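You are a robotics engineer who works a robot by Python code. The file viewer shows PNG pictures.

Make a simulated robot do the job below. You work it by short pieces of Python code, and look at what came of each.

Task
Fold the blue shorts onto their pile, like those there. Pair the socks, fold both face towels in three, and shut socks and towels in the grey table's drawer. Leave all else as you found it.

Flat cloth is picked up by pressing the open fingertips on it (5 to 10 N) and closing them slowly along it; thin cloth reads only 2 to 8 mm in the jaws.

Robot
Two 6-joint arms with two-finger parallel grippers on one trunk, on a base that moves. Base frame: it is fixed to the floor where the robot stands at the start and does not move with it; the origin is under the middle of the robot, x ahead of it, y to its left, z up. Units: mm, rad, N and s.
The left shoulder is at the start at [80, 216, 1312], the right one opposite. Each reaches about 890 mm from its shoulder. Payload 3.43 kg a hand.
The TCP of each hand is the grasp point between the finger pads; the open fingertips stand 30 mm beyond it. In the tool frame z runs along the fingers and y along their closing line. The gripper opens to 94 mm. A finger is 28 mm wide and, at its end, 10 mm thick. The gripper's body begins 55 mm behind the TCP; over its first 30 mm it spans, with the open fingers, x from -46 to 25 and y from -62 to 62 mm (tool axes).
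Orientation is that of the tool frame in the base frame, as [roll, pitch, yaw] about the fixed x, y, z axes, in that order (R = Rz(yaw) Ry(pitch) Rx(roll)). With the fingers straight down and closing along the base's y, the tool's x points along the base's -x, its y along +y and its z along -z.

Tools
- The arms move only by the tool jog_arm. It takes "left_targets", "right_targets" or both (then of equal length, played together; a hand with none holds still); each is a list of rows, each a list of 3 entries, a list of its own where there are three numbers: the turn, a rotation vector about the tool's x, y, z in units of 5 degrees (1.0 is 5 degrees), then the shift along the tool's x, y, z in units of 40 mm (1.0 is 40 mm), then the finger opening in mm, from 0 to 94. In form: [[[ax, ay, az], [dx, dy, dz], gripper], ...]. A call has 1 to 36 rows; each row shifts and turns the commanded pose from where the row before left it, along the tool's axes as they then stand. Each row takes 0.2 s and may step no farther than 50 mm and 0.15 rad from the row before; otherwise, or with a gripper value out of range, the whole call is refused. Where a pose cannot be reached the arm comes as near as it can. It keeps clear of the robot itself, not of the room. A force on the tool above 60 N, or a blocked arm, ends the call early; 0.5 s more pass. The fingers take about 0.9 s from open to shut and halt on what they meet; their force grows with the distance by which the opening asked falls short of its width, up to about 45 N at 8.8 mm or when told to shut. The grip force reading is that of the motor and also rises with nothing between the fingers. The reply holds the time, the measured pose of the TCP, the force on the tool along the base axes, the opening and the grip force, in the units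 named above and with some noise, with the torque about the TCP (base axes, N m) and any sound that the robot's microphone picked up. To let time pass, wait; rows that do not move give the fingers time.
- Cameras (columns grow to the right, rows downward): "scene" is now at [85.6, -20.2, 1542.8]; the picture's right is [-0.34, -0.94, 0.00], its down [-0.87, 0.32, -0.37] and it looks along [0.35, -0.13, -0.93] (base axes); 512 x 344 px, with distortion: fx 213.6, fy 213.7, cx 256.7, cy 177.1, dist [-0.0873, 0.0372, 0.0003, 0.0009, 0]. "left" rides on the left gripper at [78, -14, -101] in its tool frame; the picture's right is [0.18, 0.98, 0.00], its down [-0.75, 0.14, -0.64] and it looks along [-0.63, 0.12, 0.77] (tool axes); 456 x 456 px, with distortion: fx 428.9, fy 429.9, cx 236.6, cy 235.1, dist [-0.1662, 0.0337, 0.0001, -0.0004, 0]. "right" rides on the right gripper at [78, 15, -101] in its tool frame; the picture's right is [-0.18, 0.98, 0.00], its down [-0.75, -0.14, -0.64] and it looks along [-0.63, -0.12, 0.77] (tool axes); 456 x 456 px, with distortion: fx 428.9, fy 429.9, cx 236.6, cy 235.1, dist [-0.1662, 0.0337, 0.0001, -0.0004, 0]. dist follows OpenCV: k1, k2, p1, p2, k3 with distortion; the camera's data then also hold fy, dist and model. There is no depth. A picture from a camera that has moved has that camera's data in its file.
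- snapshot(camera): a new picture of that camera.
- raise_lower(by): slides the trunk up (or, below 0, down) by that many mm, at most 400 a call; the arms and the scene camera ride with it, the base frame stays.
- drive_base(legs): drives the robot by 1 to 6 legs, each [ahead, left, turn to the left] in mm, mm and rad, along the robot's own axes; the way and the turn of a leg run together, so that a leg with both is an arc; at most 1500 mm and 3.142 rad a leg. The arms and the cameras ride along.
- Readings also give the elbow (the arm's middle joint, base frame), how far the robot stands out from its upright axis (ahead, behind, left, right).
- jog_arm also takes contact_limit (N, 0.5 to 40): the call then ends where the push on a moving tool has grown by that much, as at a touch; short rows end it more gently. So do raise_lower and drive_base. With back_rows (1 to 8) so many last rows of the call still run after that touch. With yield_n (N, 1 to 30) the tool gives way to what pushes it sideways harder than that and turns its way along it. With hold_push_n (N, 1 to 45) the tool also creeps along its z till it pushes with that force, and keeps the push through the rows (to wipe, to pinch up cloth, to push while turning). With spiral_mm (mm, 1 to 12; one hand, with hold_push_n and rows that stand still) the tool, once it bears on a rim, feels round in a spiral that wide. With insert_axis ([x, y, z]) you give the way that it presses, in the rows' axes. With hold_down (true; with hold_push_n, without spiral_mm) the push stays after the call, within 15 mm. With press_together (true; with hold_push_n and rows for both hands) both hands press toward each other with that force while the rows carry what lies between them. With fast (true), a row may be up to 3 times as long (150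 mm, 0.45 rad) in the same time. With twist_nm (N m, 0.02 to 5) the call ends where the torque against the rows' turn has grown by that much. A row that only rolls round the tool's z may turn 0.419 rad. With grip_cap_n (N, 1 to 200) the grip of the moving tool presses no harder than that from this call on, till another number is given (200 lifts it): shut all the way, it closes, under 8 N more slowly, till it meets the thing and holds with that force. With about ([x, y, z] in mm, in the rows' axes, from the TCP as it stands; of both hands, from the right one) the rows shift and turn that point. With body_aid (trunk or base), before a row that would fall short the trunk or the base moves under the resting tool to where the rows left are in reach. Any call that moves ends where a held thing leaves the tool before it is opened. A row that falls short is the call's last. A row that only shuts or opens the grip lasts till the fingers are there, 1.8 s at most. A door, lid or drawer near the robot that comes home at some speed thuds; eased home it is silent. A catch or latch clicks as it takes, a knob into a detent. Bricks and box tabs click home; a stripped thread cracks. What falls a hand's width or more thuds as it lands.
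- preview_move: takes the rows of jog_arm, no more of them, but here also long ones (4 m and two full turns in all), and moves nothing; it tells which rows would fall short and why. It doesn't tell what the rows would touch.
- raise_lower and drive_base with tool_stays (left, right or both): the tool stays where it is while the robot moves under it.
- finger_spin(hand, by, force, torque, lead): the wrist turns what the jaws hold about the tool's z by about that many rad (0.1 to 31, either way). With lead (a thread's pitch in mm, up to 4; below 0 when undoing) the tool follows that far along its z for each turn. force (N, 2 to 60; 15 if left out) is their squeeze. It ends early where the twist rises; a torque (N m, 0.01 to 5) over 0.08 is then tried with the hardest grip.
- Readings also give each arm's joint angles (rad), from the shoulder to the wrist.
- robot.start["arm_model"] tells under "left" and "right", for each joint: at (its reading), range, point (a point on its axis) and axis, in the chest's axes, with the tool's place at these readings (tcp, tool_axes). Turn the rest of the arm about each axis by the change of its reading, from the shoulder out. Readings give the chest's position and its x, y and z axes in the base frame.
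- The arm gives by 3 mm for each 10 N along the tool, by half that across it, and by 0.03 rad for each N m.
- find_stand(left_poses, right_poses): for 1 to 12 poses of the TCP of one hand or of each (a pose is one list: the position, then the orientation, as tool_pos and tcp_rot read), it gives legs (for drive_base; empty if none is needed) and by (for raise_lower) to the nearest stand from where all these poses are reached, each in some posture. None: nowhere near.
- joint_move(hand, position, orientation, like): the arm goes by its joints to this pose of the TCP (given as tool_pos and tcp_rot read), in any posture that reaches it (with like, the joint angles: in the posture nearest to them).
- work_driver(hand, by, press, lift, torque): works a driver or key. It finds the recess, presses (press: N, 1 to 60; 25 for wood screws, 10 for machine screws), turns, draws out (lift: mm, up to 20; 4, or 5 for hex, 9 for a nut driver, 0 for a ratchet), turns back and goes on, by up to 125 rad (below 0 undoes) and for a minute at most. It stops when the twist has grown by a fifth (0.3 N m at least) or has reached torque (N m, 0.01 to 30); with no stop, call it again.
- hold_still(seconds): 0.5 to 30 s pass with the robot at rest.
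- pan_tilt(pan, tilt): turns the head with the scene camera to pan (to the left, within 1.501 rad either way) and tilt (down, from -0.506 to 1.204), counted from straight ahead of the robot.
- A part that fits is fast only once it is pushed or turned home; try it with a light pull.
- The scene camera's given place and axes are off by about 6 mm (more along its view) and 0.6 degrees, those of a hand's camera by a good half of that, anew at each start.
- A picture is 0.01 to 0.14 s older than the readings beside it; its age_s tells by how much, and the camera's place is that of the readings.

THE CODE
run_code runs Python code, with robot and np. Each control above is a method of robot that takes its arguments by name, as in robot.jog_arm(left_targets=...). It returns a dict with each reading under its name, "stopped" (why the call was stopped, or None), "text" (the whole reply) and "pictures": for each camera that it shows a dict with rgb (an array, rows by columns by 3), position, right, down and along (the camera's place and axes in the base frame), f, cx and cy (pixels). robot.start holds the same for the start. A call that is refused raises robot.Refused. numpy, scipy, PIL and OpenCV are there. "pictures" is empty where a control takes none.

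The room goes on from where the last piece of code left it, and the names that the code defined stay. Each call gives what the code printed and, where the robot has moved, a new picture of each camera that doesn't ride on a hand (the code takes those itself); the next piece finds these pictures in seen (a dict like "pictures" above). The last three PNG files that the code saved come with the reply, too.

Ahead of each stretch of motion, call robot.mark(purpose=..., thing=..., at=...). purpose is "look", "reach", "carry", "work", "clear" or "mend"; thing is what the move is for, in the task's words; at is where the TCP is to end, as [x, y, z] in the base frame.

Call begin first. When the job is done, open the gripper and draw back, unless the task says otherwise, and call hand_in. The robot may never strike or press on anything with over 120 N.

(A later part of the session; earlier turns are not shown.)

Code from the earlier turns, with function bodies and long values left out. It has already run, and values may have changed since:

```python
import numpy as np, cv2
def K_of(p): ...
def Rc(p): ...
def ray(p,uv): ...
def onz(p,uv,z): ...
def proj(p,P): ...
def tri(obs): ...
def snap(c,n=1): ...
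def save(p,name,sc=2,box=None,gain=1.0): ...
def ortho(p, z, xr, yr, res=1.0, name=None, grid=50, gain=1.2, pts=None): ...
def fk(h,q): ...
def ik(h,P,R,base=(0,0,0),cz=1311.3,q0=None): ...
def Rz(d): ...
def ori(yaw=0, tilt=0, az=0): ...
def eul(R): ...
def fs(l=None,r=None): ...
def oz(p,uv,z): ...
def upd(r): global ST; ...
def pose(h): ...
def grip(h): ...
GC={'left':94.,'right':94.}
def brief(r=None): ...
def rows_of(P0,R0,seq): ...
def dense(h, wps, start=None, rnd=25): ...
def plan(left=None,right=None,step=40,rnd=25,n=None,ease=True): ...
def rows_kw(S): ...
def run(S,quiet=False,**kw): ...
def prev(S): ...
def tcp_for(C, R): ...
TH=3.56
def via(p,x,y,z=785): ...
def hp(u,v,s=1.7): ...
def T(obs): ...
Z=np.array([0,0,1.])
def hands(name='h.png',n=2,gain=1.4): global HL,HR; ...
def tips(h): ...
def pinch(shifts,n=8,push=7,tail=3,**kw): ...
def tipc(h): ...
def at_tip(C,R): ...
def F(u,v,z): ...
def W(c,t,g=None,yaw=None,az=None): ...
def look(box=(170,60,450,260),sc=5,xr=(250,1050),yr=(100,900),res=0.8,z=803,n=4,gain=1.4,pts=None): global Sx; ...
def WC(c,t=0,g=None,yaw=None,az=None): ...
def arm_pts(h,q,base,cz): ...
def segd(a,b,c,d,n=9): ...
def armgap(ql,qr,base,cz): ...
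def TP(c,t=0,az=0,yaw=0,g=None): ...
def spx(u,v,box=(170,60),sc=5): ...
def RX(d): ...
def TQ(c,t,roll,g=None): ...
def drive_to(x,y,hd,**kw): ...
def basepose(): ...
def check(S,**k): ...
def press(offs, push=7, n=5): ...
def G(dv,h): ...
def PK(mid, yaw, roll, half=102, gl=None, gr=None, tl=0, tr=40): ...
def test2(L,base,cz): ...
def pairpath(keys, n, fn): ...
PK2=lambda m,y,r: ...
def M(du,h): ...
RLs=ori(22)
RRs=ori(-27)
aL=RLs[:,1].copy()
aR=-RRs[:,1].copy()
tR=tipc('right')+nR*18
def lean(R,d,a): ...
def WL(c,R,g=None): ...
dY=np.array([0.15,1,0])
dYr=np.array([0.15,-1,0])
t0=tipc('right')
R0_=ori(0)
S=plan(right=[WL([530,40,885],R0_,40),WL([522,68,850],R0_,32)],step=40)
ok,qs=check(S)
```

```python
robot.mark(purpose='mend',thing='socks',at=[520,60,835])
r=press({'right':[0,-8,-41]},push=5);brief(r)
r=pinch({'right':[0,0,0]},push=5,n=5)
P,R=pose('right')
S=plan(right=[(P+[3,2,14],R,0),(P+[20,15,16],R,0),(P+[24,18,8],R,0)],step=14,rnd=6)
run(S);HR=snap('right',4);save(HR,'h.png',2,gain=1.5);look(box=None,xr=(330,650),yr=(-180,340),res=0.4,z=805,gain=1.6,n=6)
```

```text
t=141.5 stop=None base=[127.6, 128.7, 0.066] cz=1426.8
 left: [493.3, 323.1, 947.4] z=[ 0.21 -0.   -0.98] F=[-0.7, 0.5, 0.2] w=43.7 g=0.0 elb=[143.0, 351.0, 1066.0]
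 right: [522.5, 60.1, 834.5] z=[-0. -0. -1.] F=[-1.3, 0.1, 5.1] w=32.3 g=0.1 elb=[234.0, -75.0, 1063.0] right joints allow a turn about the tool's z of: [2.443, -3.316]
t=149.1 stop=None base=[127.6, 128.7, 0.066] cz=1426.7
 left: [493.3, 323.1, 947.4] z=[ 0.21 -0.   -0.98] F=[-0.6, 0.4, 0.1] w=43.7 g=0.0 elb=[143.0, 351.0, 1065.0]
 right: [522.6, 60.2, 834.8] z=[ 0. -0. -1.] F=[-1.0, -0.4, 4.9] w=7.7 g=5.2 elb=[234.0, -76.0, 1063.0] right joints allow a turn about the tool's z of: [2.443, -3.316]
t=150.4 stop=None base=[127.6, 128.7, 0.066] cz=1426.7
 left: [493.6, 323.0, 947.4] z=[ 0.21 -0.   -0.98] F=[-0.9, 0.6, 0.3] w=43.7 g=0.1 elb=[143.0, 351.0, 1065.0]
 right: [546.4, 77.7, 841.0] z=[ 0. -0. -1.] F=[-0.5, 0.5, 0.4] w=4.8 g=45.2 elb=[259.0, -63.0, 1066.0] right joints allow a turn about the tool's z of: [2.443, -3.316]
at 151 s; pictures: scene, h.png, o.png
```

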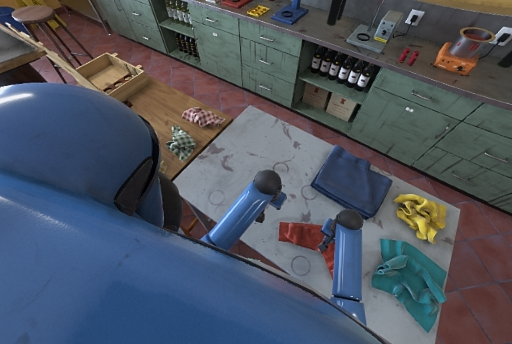

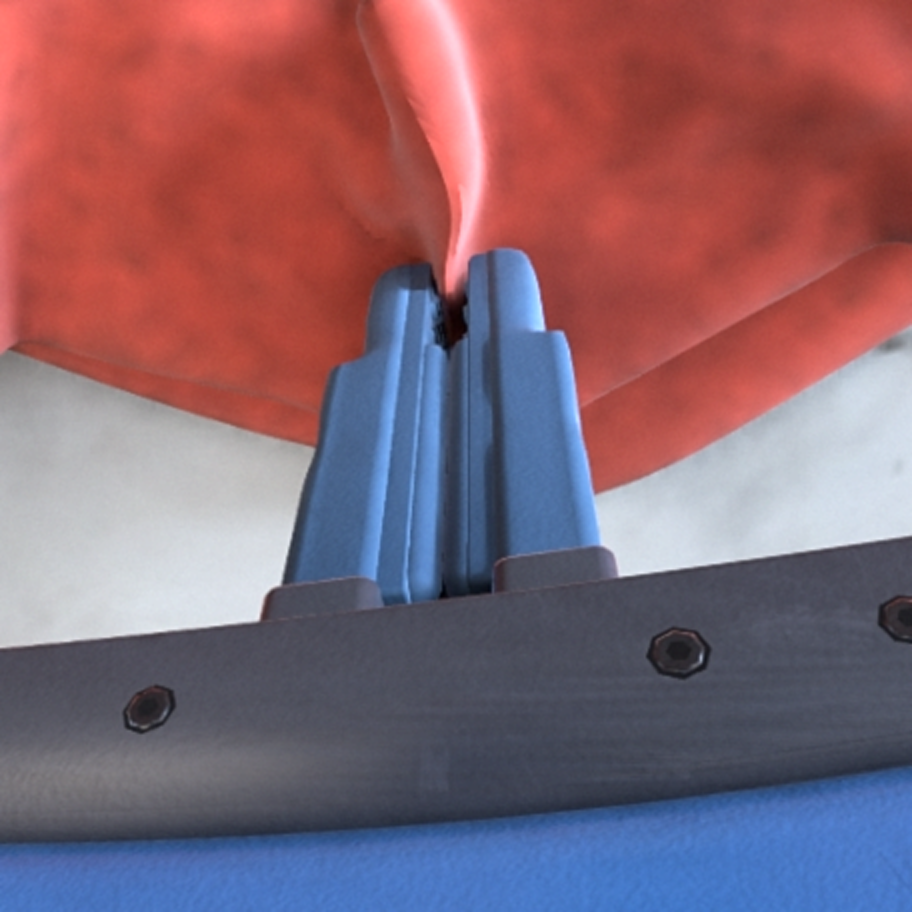

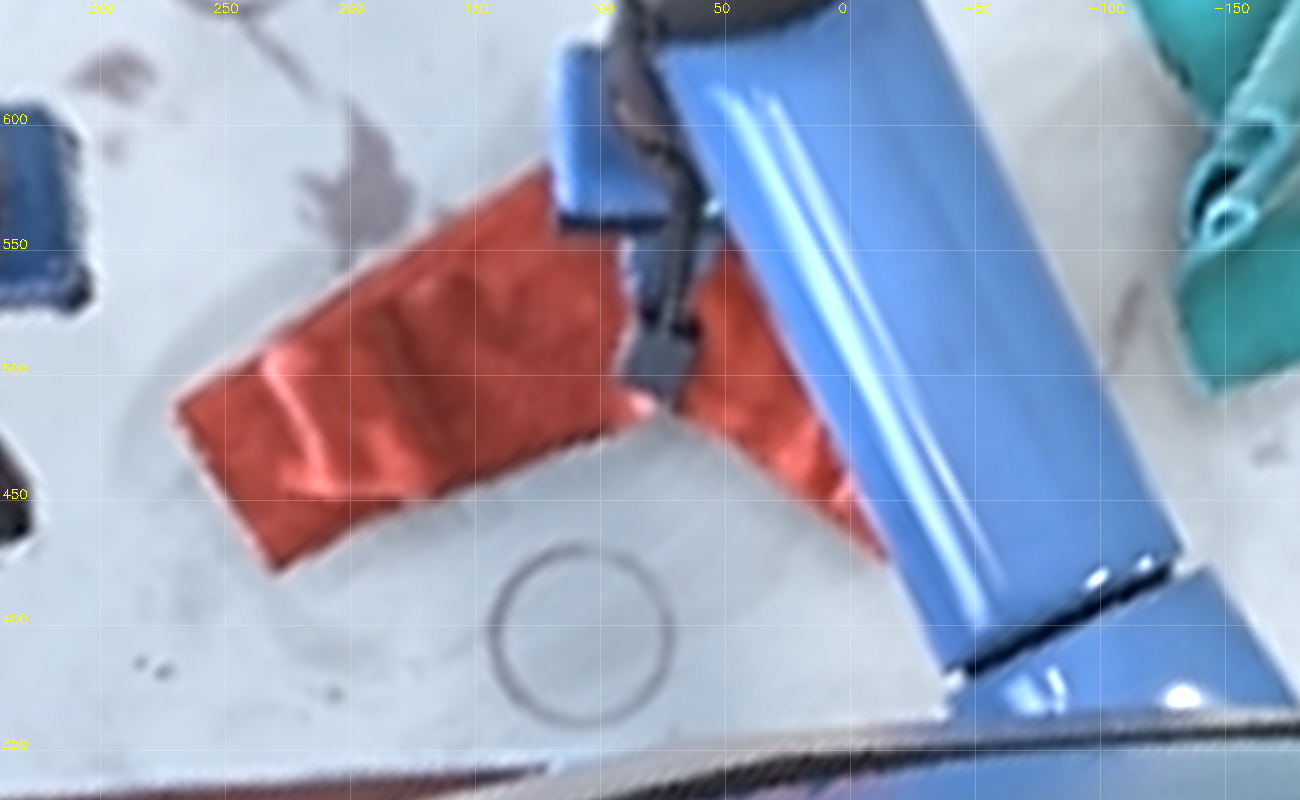

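```python
t0=tipc('right');print(t0)
S=plan(right=[WL(t0+[-8,0,50],ori(0,5,0),0),WL(t0+[-25,-10,140],ori(0,15,0),0),WL(t0+[-30,-40,255],ori(0,27,0),0)],step=30)
ok,qs=check(S)
robot.mark(purpose='work',thing='socks',at=S['right'][-1][0].tolist())
if ok: run(S);hands(gain=1.3);look(box=(260,170,420,320),sc=8,xr=(330,750),yr=(-180,340),res=0.5,z=805,gain=1.5,n=6)
```

```text
[546.45999497  77.68775517 811.00006249]
right n 11 maxerr 0.0 @ 8 low elbow [ 221.  -81. 1063.] maxdq 0.12 qend [-0.49 -0.13  0.    2.55 -0.27 -1.99  0.4 ]
t=154.2 stop=None base=[127.6, 128.7, 0.066] cz=1426.7
 left: [493.8, 323.1, 947.2] z=[ 0.21 -0.   -0.98] F=[-0.9, 0.6, 0.2] w=43.7 g=0.1 elb=[143.0, 351.0, 1065.0]
 right: [502.7, 37.9, 1092.2] z=[ 0.45 -0.   -0.89] F=[-0.2, 0.7, 0.4] w=4.8 g=44.7 elb=[207.0, -90.0, 1063.0] right joints allow a turn about the tool's z of: [2.618, -3.316]
at 155 s; pictures: scene, h.png, s.png, o.png
```

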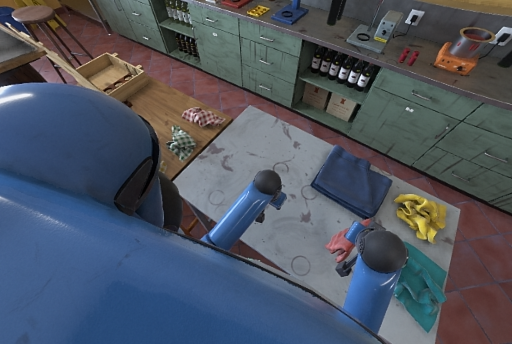

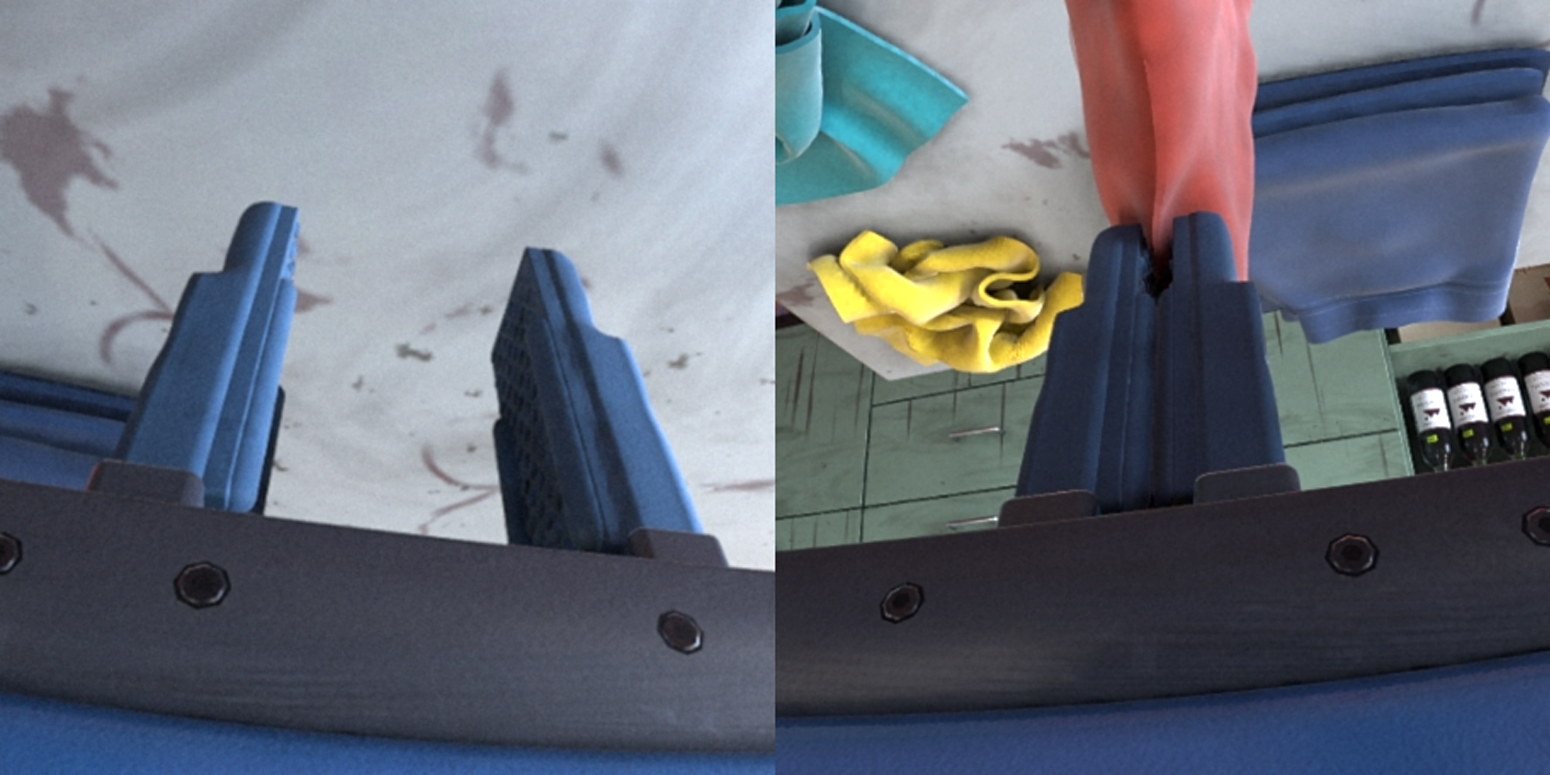

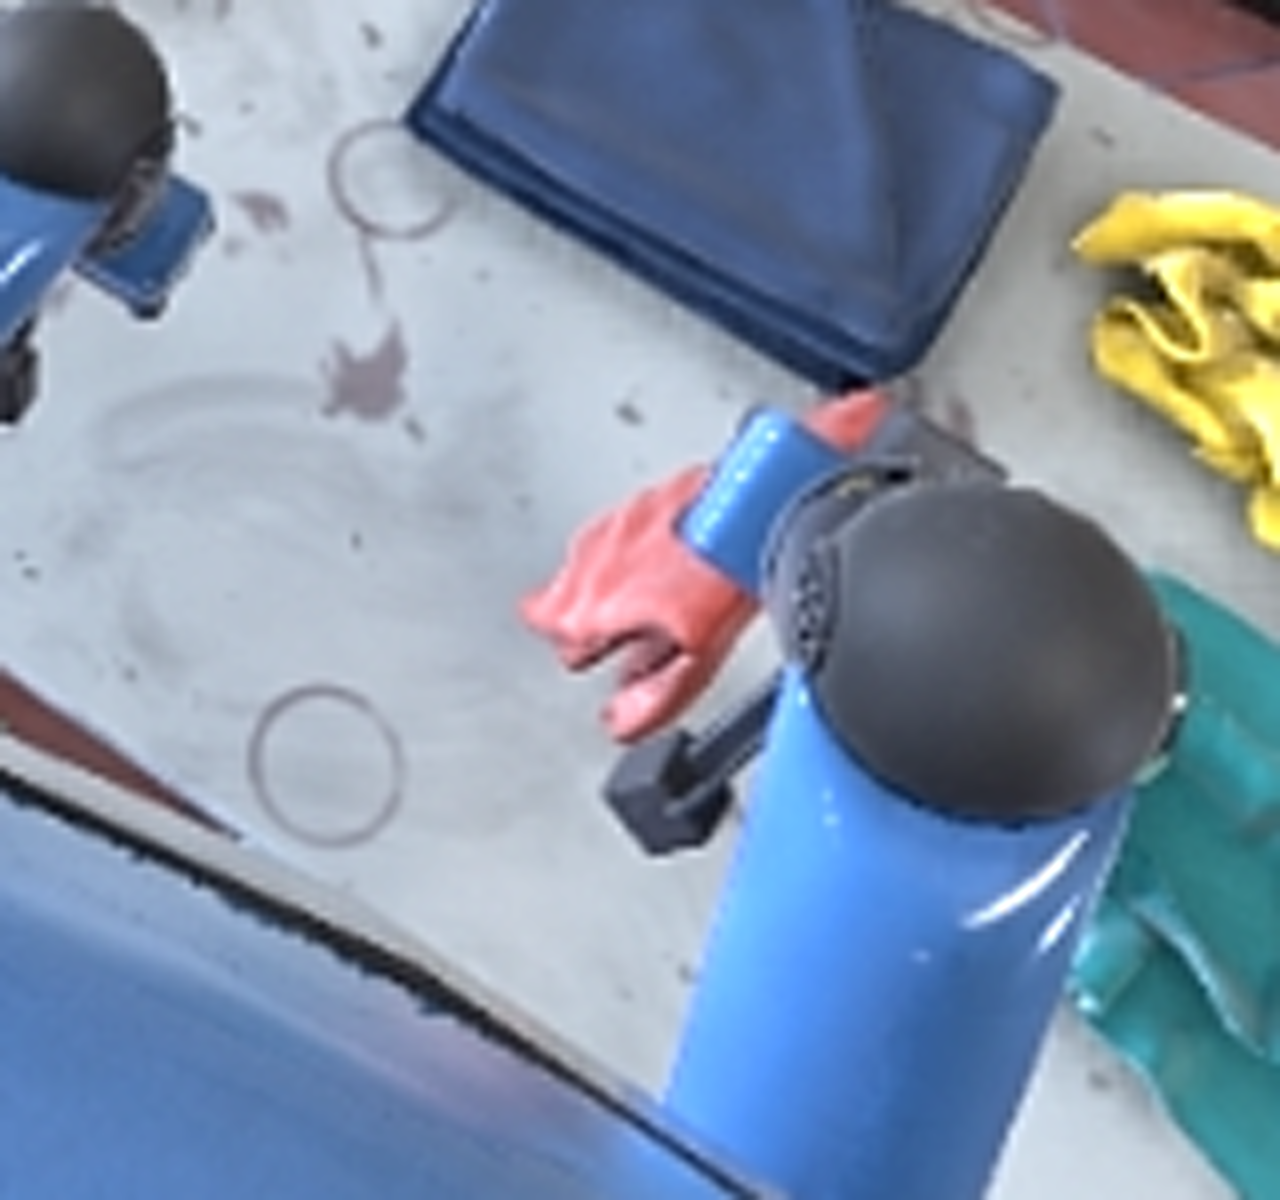

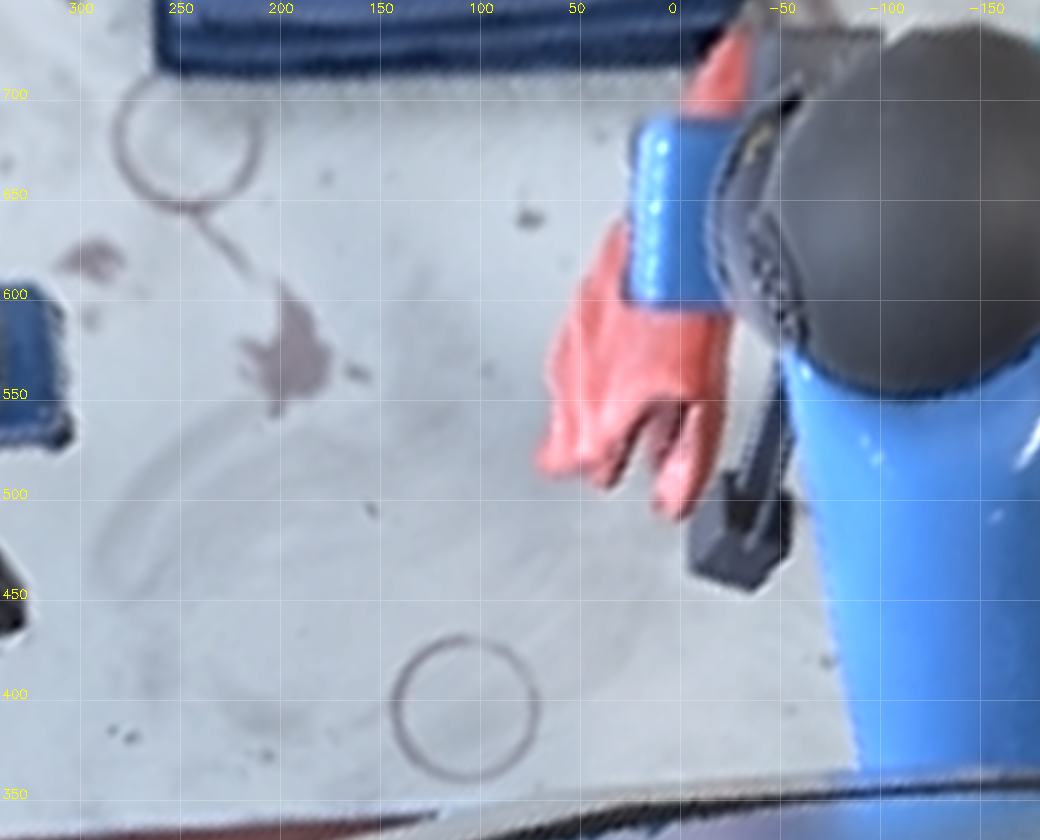

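```python
def RS(t,yaw=66): return ori(yaw,t,yaw)
R_=[WL([470,130,1068],ori(25,30,25),0),WL([400,280,1062],RS(30,55),0),WL([365,345,1052],RS(28),0),WL([400,350,1015],RS(26),0),WL([500,352,915],RS(18),0),WL([600,354,828],RS(10),0),WL([618,354,815],RS(8),0)]
L_=[WL([470,470,930],ori(15,18,30),44),WL([400,640,935],ori(30,25,55),44)]
Sa=plan(right=R_[:3],left=L_,step=44);ok,qs=check(Sa);prev(Sa);print('gap',armgap(qs['left'],qs['right'],basepose(),1427))
print([round(ik('right',w[0],w[1],basepose(),1427,qs['right'])[1]) for w in R_[3:]])
```

```text
left n 11 maxerr 0.0 @ 2 low elbow [ 161.  309. 1066.] maxdq 0.11 qend [ 0.87 -0.23  0.    2.18 -0.01 -1.51 -0.42]
right n 11 maxerr 0.5 @ 2 low elbow [ 217.  -85. 1063.] maxdq 0.09 qend [-1.2   0.13  0.    2.18 -0.06 -1.83  0.09]
left hand would fall short: row 8, 9, 10, 11 (row 8: the arm would meet the robot's body; short by 27.0 mm and 0.052 rad; the last pose is in reach with the trunk moved by -50.0 mm; with body_aid the robot looks for a place from which the rows are in reach)
right hand would fall short: row 8, 9, 10, 11 (row 8: the arm would meet the robot's body; short by 13.0 mm and 0.052 rad; no clear posture reaches the last pose from here; it does with the base -71.0 mm ahead and 71.0 to the left; with body_aid the robot looks for a place from which the rows are in reach)
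gap 155.05326114062194
[0, 0, 0, 0]
at 155 s; pictures: scene
```

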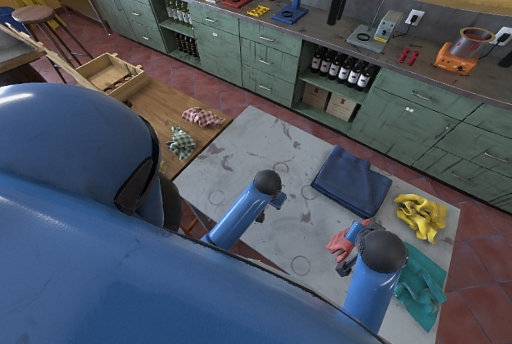

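```python
robot.mark(purpose='carry',thing='socks',at=[620,375,845])
r=drive_to(55,255,TH)
R_=[WL([440,270,1066],ori(30,30,30),0),WL([410,368,1052],RS(28),0),WL([440,372,1015],RS(26),0),WL([535,375,915],RS(18),0),WL([630,378,830],RS(12),0),WL([648,378,816],RS(10),0)]
L_=[WL([450,640,925],ori(10,18,20),44)]
Sa=plan(right=R_[:2],left=L_,step=44);ok,qs=check(Sa);prev(Sa);print('gap',armgap(qs['left'],qs['right'],basepose(),1427))
e=[round(ik('right',w[0],w[1],basepose(),1427,qs['right'])[1]) for w in R_[2:]];print(e)
txt=robot.preview_move(**rows_kw(Sa))['text']
if ok and max(e)<3 and 'every row' in txt:
    run(Sa)
    S=plan(right=R_[2:],step=32);run(S)
    hands(gain=1.3);look(box=(220,130,400,290),sc=7,xr=(330,750),yr=(150,600),res=0.5,z=805,gain=1.5,n=6)
```

```text
t=157.1 stop=None base=[51.1, 256.7, 0.062] cz=1426.7
 left: [422.1, 450.1, 947.3] z=[ 0.21 -0.01 -0.98] F=[-1.3, 1.9, 2.1] w=43.7 g=0.1 elb=[72.0, 479.0, 1065.0]
 right: [429.5, 165.6, 1093.0] z=[ 0.46 -0.   -0.89] F=[0.3, 2.1, 0.4] w=4.8 g=44.5 elb=[135.0, 37.0, 1063.0]
left n 10 maxerr 0.0 @ 0 low elbow [ 109.  472. 1063.] maxdq 0.07 qend [ 0.42 -0.13  0.    2.08  0.04 -1.65 -0.3 ]
right n 10 maxerr 0.0 @ 8 low elbow [ 143.   45. 1063.] maxdq 0.08 qend [-0.72  0.06  0.    2.28  0.18 -1.87 -0.27]
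every row is in reach
gap 256.9807674576469
[0, 0, 0, 0]
t=160.3 stop=None base=[51.1, 256.5, 0.062] cz=1426.7
 left: [441.9, 635.4, 954.1] z=[ 0.29  0.1  -0.95] F=[0.8, 1.6, 1.2] w=43.7 g=0.0 elb=[110.0, 470.0, 1063.0]
 right: [404.9, 353.9, 1078.3] z=[ 0.19  0.43 -0.88] F=[0.7, -0.2, -1.1] w=4.5 g=44.7 elb=[186.0, 85.0, 1067.0] left joints allow a turn about the tool's z of: [2.618, -3.316] right joints allow a turn about the tool's z of: [3.142, -2.618]
t=163.7 stop=None base=[51.1, 256.5, 0.062] cz=1426.7
 left: [441.5, 635.3, 954.1] z=[ 0.29  0.1  -0.95] F=[0.8, 2.0, 1.2] w=43.7 g=0.0 elb=[110.0, 470.0, 1063.0]
 right: [646.0, 372.2, 847.0] z=[ 0.07  0.16 -0.98] F=[-0.4, 0.5, 0.8] w=4.5 g=44.3 elb=[394.0, 195.0, 1208.0] right joints allow a turn about the tool's z of: [3.665, -2.269]
at 165 s; pictures: scene, h.png, s.png, o.png
```

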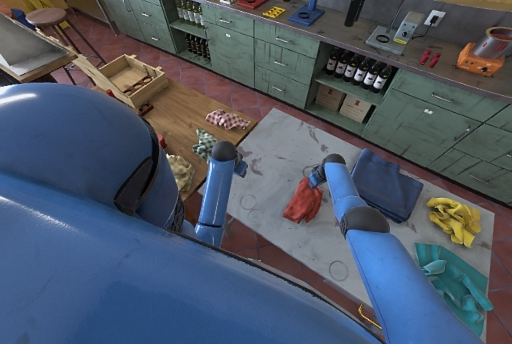

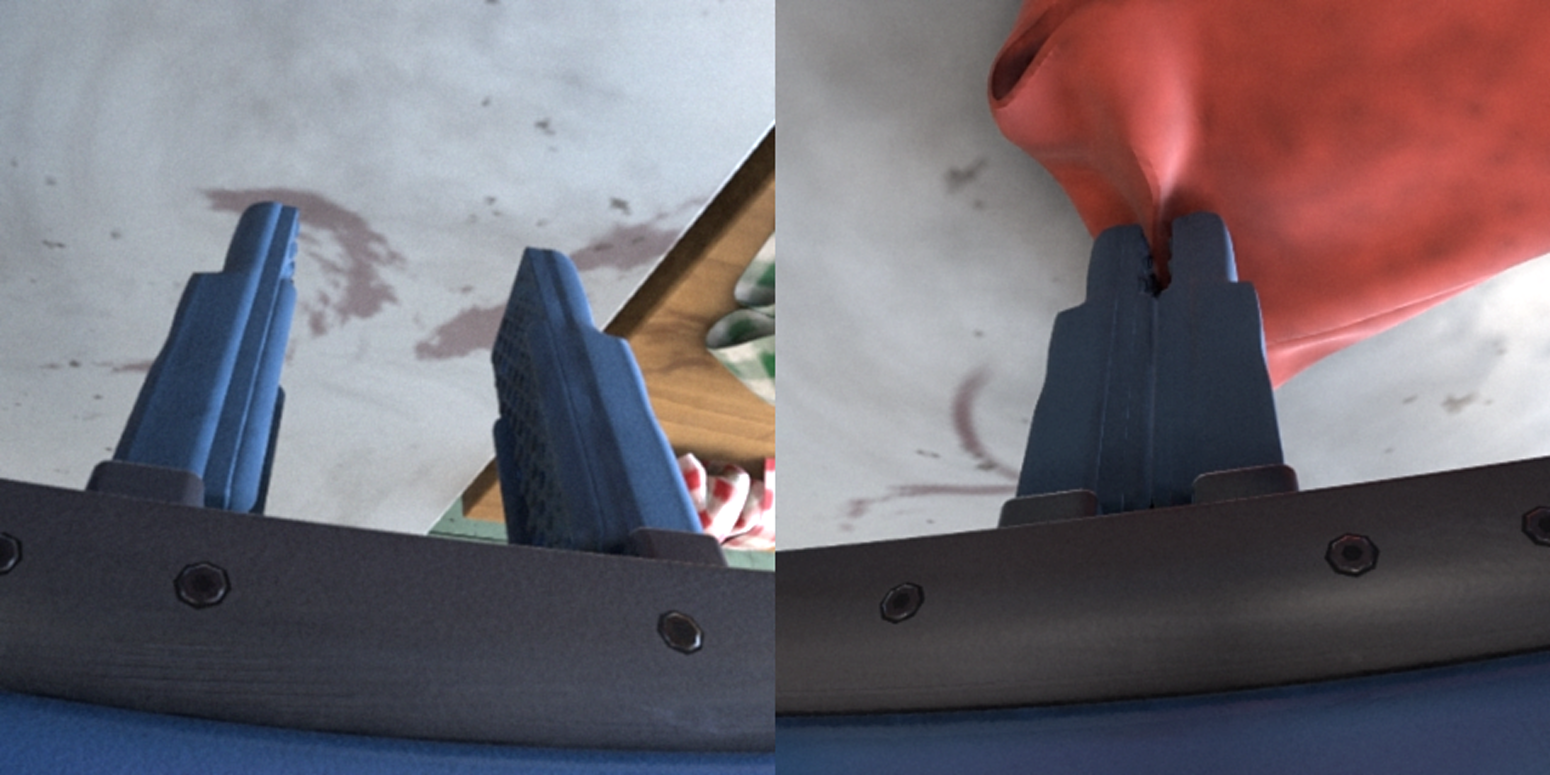

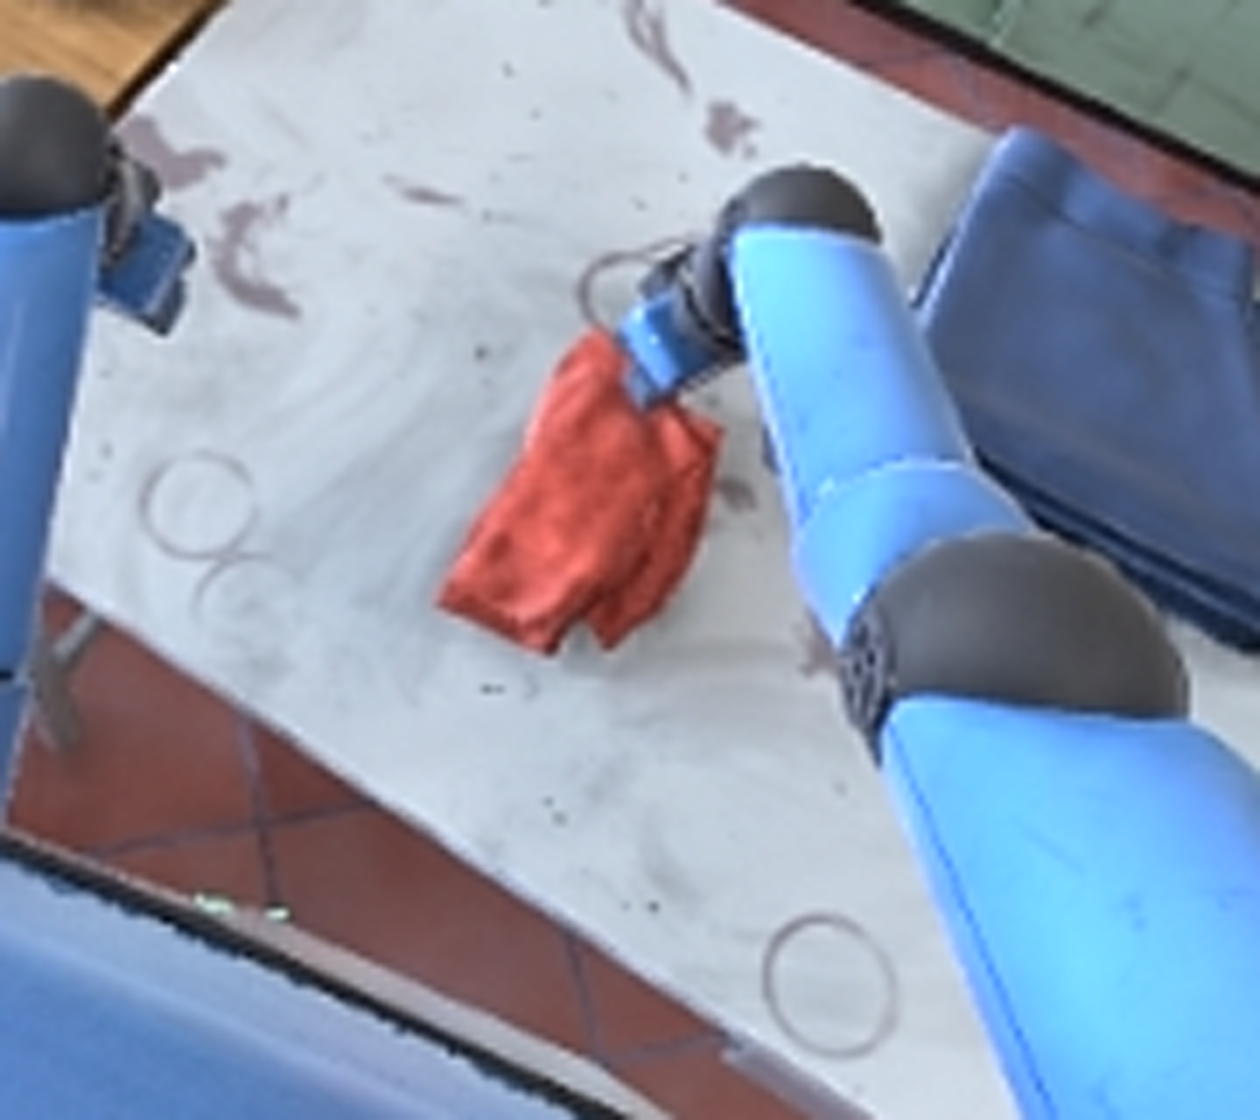

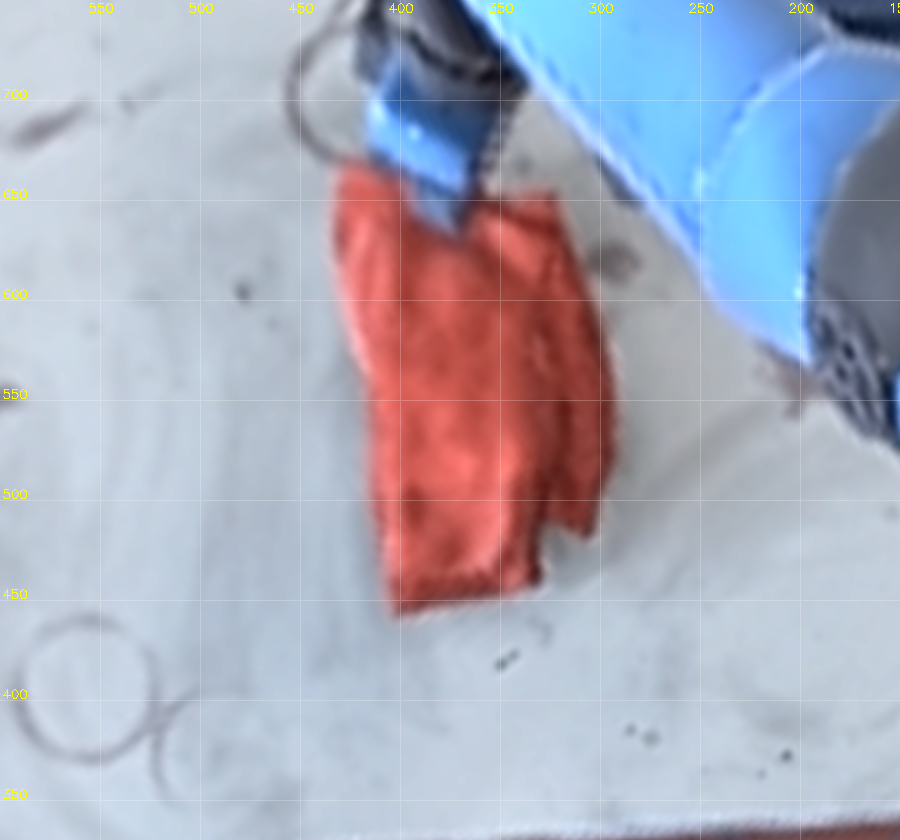

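```python
t0=tipc('right')
S={'right':[WL(t0+[2,0,1],RS(10),12),WL(t0+[4,0,3],RS(10),26),WL(t0+[6,0,14],RS(10),32),WL(t0+[4,0,50],RS(10),34)]}
robot.mark(purpose='clear',thing='socks',at=[470,-60,1000])
run(S,quiet=True)
S=plan(right=[WL([600,250,925],ori(40,14,30),40),WL([470,-70,965],ori(0,16,0),46)],left=[WL([440,560,950],ori(4,18,8),46)],step=46)
ok,qs=check(S)
if ok:
    run(S)
    robot.mark(purpose='reach',thing='teal face towel',at=[520,-420,1000])
    r=drive_to(70,-90,TH)
    r=upd(robot.pan_tilt(pan=-0.1,tilt=1.1))
    look(box=(180,70,380,230),sc=7,xr=(330,1050),yr=(-420,100),res=0.55,z=808,gain=1.4,n=12)
```

```text
left n 13 maxerr 0.0 @ 12 low elbow [ 109.  469. 1063.] maxdq 0.02 qend [ 0.23 -0.21  0.    2.24  0.05 -1.72 -0.21]
right n 13 maxerr 0.0 @ 8 low elbow [ 141.   45. 1063.] maxdq 0.28 qend [ 0.48 -0.13  0.    2.23  0.12 -1.84 -0.37]
t=170.2 stop=None base=[51.1, 256.5, 0.062] cz=1426.7
 left: [430.5, 558.7, 978.5] z=[ 0.31  0.05 -0.95] F=[-0.9, 0.9, -0.1] w=46.7 g=0.2 elb=[79.0, 463.0, 1065.0]
 right: [461.8, -70.5, 993.3] z=[ 0.28  0.   -0.96] F=[-0.2, 1.3, 0.2] w=46.7 g=0.2 elb=[136.0, 48.0, 1063.0] left joints allow a turn about the tool's z of: [2.793, -3.142] right joints allow a turn about the tool's z of: [3.316, -2.618]
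t=173.4 stop=None base=[72.3, -95.8, 0.063] cz=1426.7
 left: [450.6, 207.9, 978.5] z=[ 0.31  0.05 -0.95] F=[-0.5, 1.5, 0.1] w=46.7 g=0.1 elb=[99.0, 113.0, 1065.0]
 right: [481.8, -421.2, 992.9] z=[ 0.28  0.   -0.96] F=[0.3, 0.4, 0.5] w=46.7 g=0.1 elb=[156.0, -302.0, 1063.0]
at 175 s; pictures: scene, s.png, o.png
```

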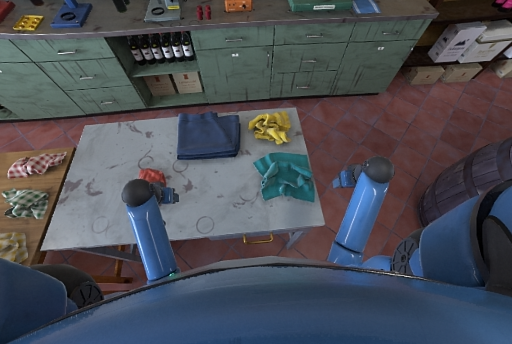

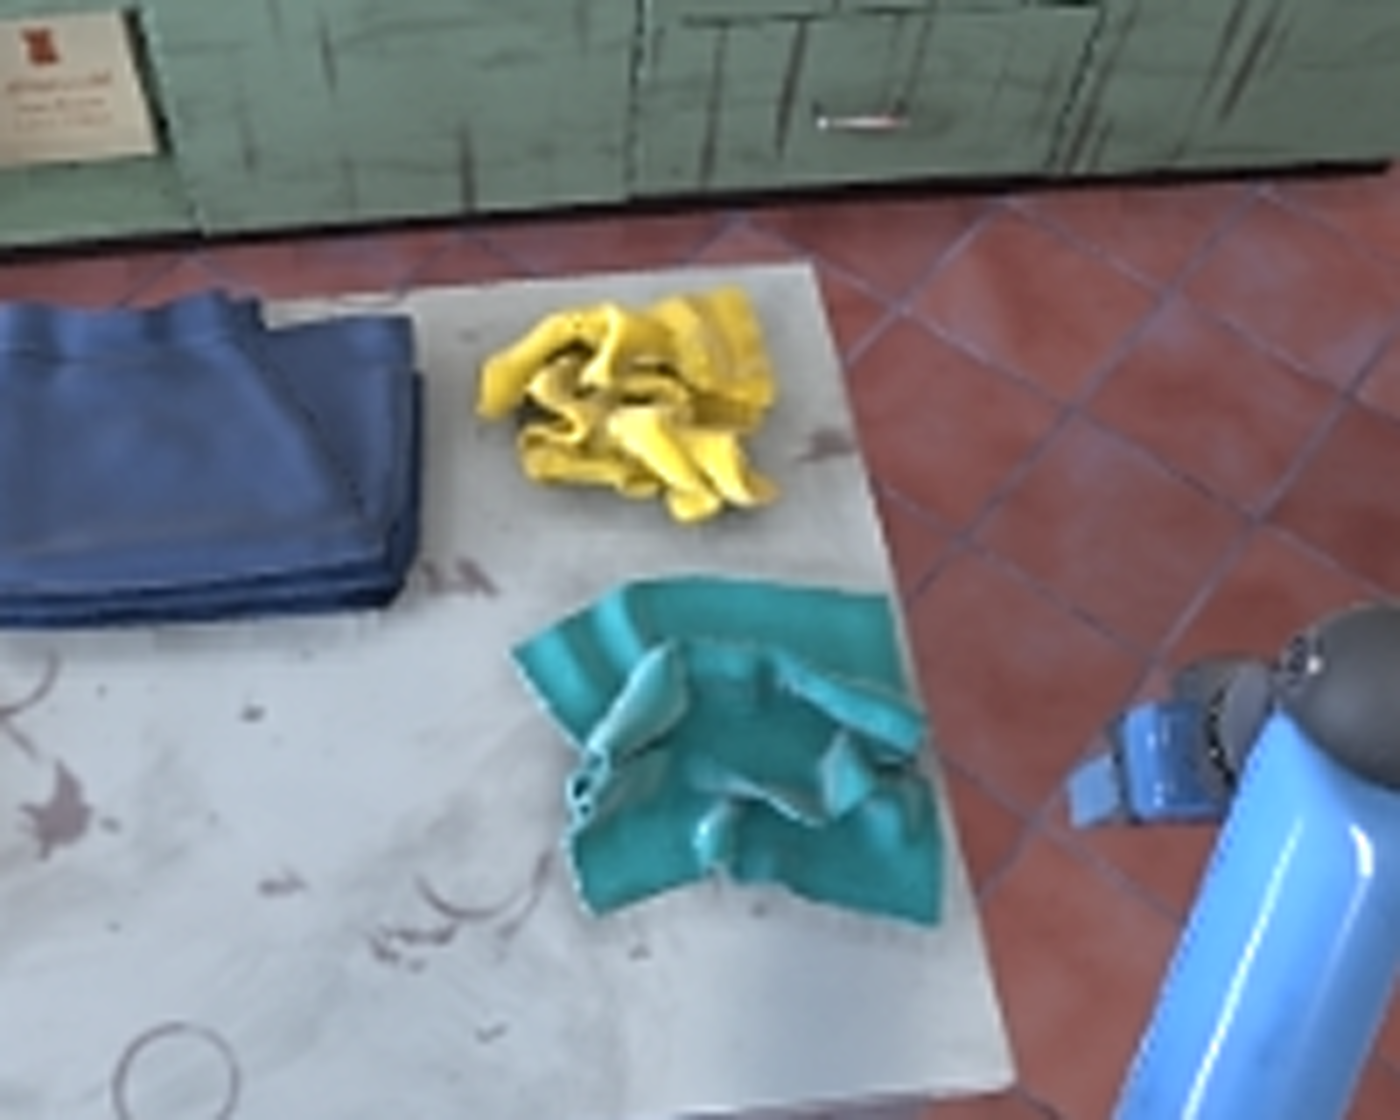

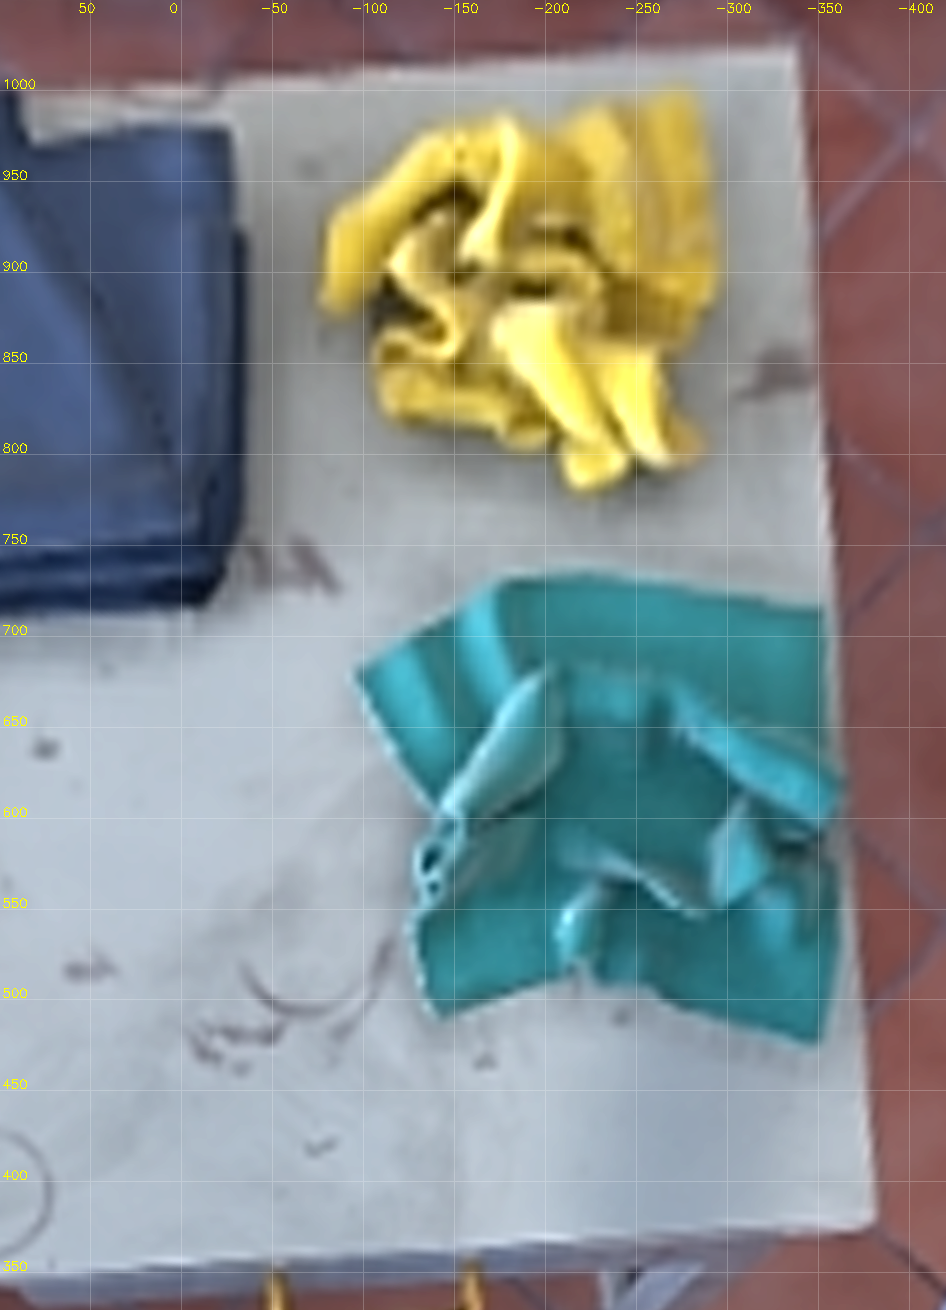

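```python
def RE(az,side,tilt=0):
    # jaws close along azimuth az; camera outboard; tilt leans the fingers toward az
    return ori(az+(-90 if side=='left' else 90),tilt,az)
def dirv(az): return np.array([np.cos(np.radians(az)),np.sin(np.radians(az)),0])
OP=40
B=np.array([491,-139,804.]);C=np.array([477,-349,804.])
cB=B+dirv(18)*(6+OP/2)+dirv(18-90)*19;cC=C+dirv(-17)*(6+OP/2)+dirv(-17+90)*19
RB=RE(18,'left');RC=RE(-17,'right')
S=plan(left=[WL(cB+[-25,90,105],ori(-50,6,0),OP),WL(cB+Z*38,RB,OP)],right=[WL(cC+[-15,-30,105],ori(50,6,0),OP),WL(cC+Z*38,RC,OP)],step=45)
ok,qs=check(S);prev(S);print('gap',armgap(qs['left'],qs['right'],basepose(),1427))
def hortho(z,half=70,res=0.25,name='o.png',gain=1.4,hs=('left','right')):
    ims=[]
    for h in hs:
        p=HL if h=='left' else HR;c=np.round(tipc(h)/10)*10
        xr=(c[0]-half,c[0]+half);yr=(c[1]-half,c[1]+half)
        ortho(p,z,xr,yr,res,'t.png',grid=20,gain=gain,pts=tips(h));ims.append(cv2.imread('t.png'))
    import os;os.remove('t.png')
    cv2.imwrite(name,np.hstack(ims))
robot.mark(purpose='reach',thing='teal face towel',at=S['left'][-1][0].tolist())
if ok: run(S);hands(gain=1.3);hortho(804,half=80,res=0.22)
```

```text
left n 12 maxerr 0.0 @ 4 low elbow [ 137.  125. 1063.] maxdq 0.17 qend [-0.68  0.33  0.    1.3   0.   -1.63 -0.64]
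right n 12 maxerr 0.0 @ 4 low elbow [ 165. -306. 1063.] maxdq 0.09 qend [ 0.16 -0.04  0.    1.76 -0.   -1.73 -1.37]
every row is in reach
gap 189.92631625856055
t=177.7 stop=None base=[72.3, -95.6, 0.065] cz=1426.7
 left: [521.7, -149.0, 871.5] z=[-0.  0. -1.] F=[-0.7, 2.6, 0.6] w=40.6 g=0.1 elb=[262.0, 36.0, 1096.0]
 right: [508.0, -339.1, 871.5] z=[-0.  0. -1.] F=[-0.4, 1.0, -1.1] w=40.6 g=0.1 elb=[190.0, -309.0, 1063.0] left joints allow a turn about the tool's z of: [2.269, -3.491] right joints allow a turn about the tool's z of: [4.363, -1.571]
at 178 s; pictures: scene, h.png, o.png
```

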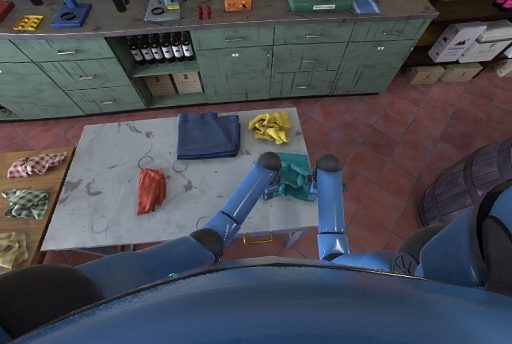

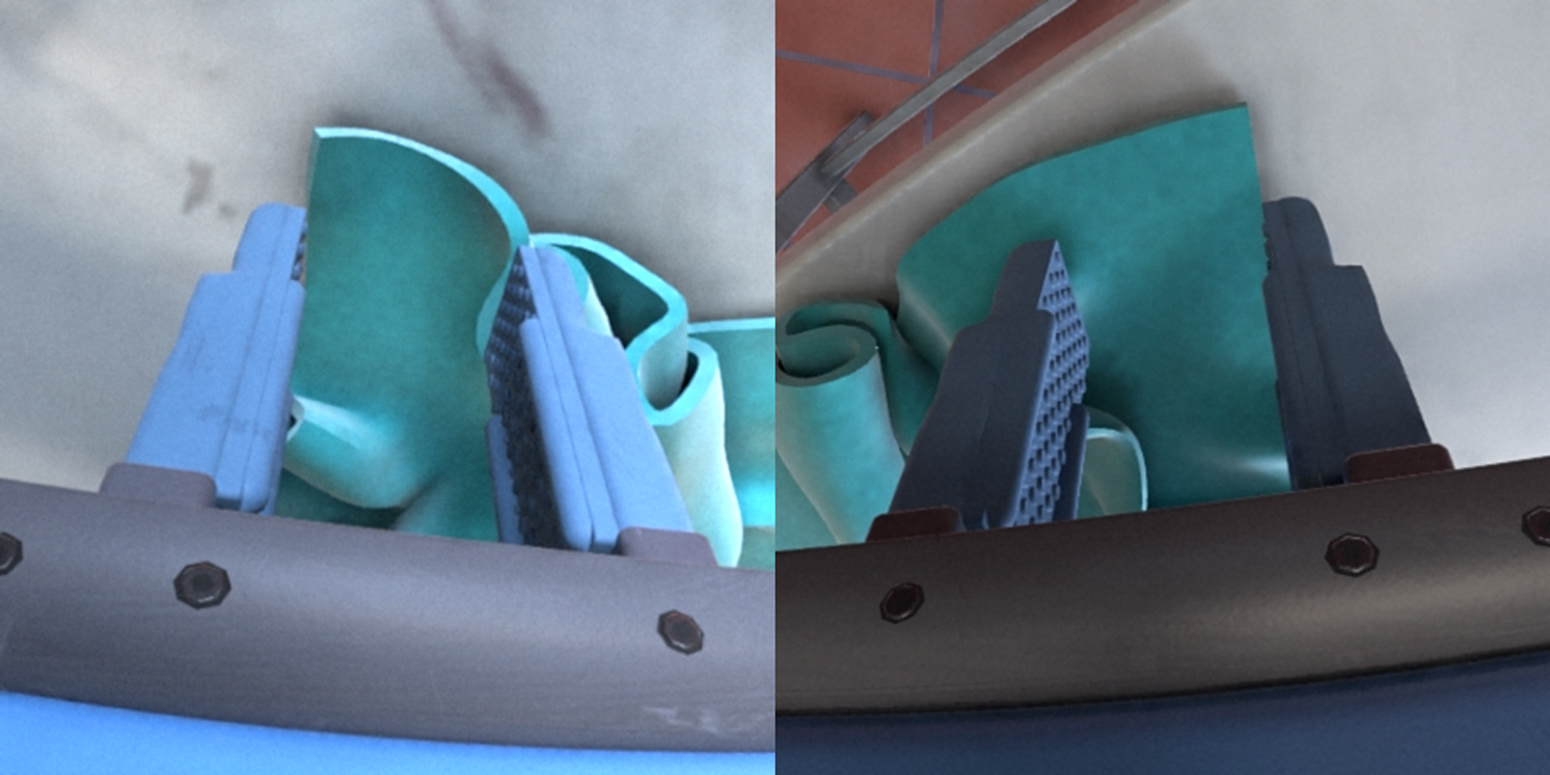

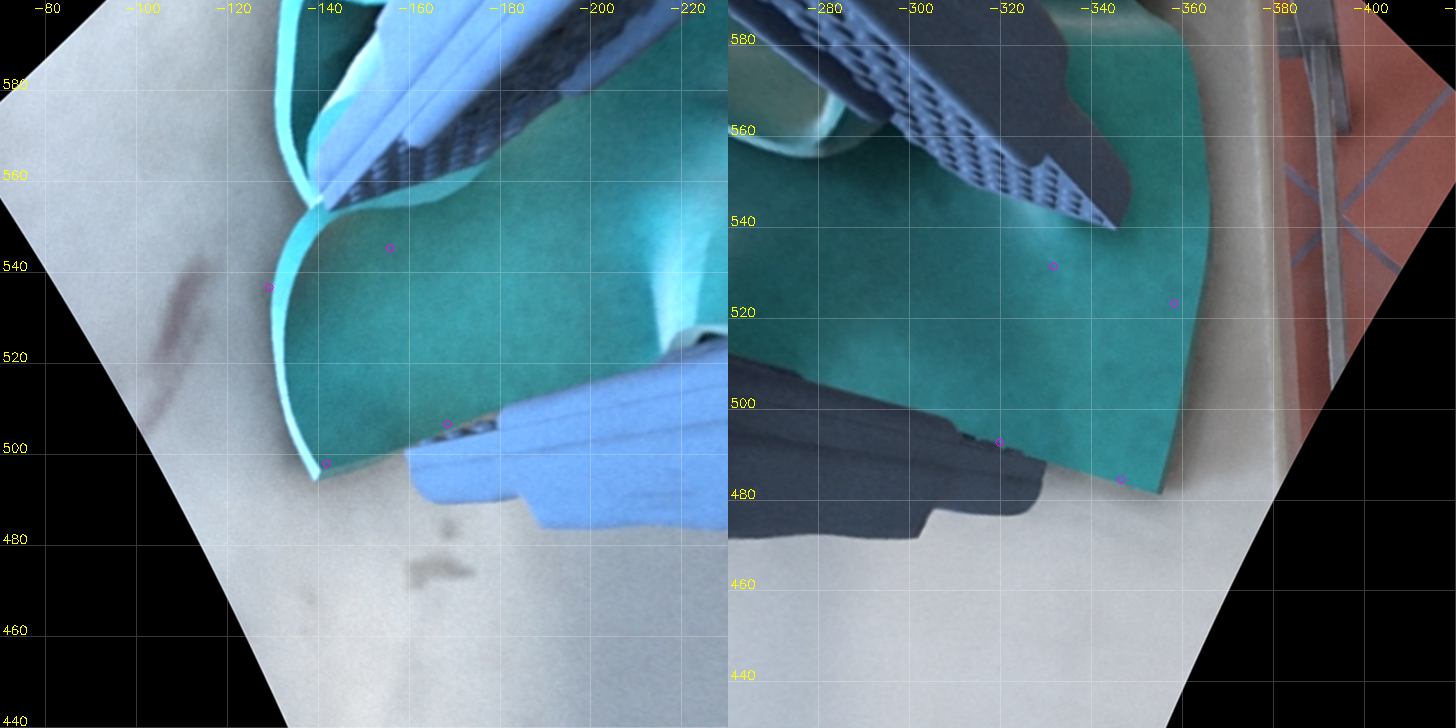

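```python
robot.mark(purpose='reach',thing='teal face towel',at=[520,-155,834])
GC['left']=GC['right']=38
r=press({'left':dirv(18)*2+dirv(-72)*6-Z*32,'right':dirv(-17)*5+dirv(-107)*2-Z*32},push=7);brief(r)
r=pinch({'left':dirv(18)*8,'right':dirv(-17)*8},push=7,n=6,tail=2)
hands(gain=1.3)
```

```text
t=180.0 stop=None base=[72.3, -95.6, 0.065] cz=1426.8
 left: [525.4, -154.3, 837.5] z=[ 0.01  0.   -1.  ] F=[-1.6, 2.5, 5.3] w=37.8 g=0.2 elb=[270.0, 28.0, 1101.0]
 right: [511.5, -342.2, 833.6] z=[ 0.  0. -1.] F=[-1.0, -0.9, 7.1] w=37.8 g=0.0 elb=[195.0, -309.0, 1064.0] left joints allow a turn about the tool's z of: [2.269, -3.491] right joints allow a turn about the tool's z of: [4.363, -1.571]
t=181.8 stop=None base=[72.3, -95.5, 0.065] cz=1426.8
 left: [532.1, -152.2, 836.3] z=[-0. -0. -1.] F=[-1.7, -0.2, 7.2] w=0.0 g=32.2 elb=[276.0, 27.0, 1104.0]
 right: [518.6, -343.9, 834.6] z=[ 0. -0. -1.] F=[-0.2, 1.9, 7.7] w=4.0 g=45.3 elb=[202.0, -310.0, 1065.0] left joints allow a turn about the tool's z of: [2.269, -3.665] right joints allow a turn about the tool's z of: [4.363, -1.571]
at 182 s; pictures: scene, h.png
```

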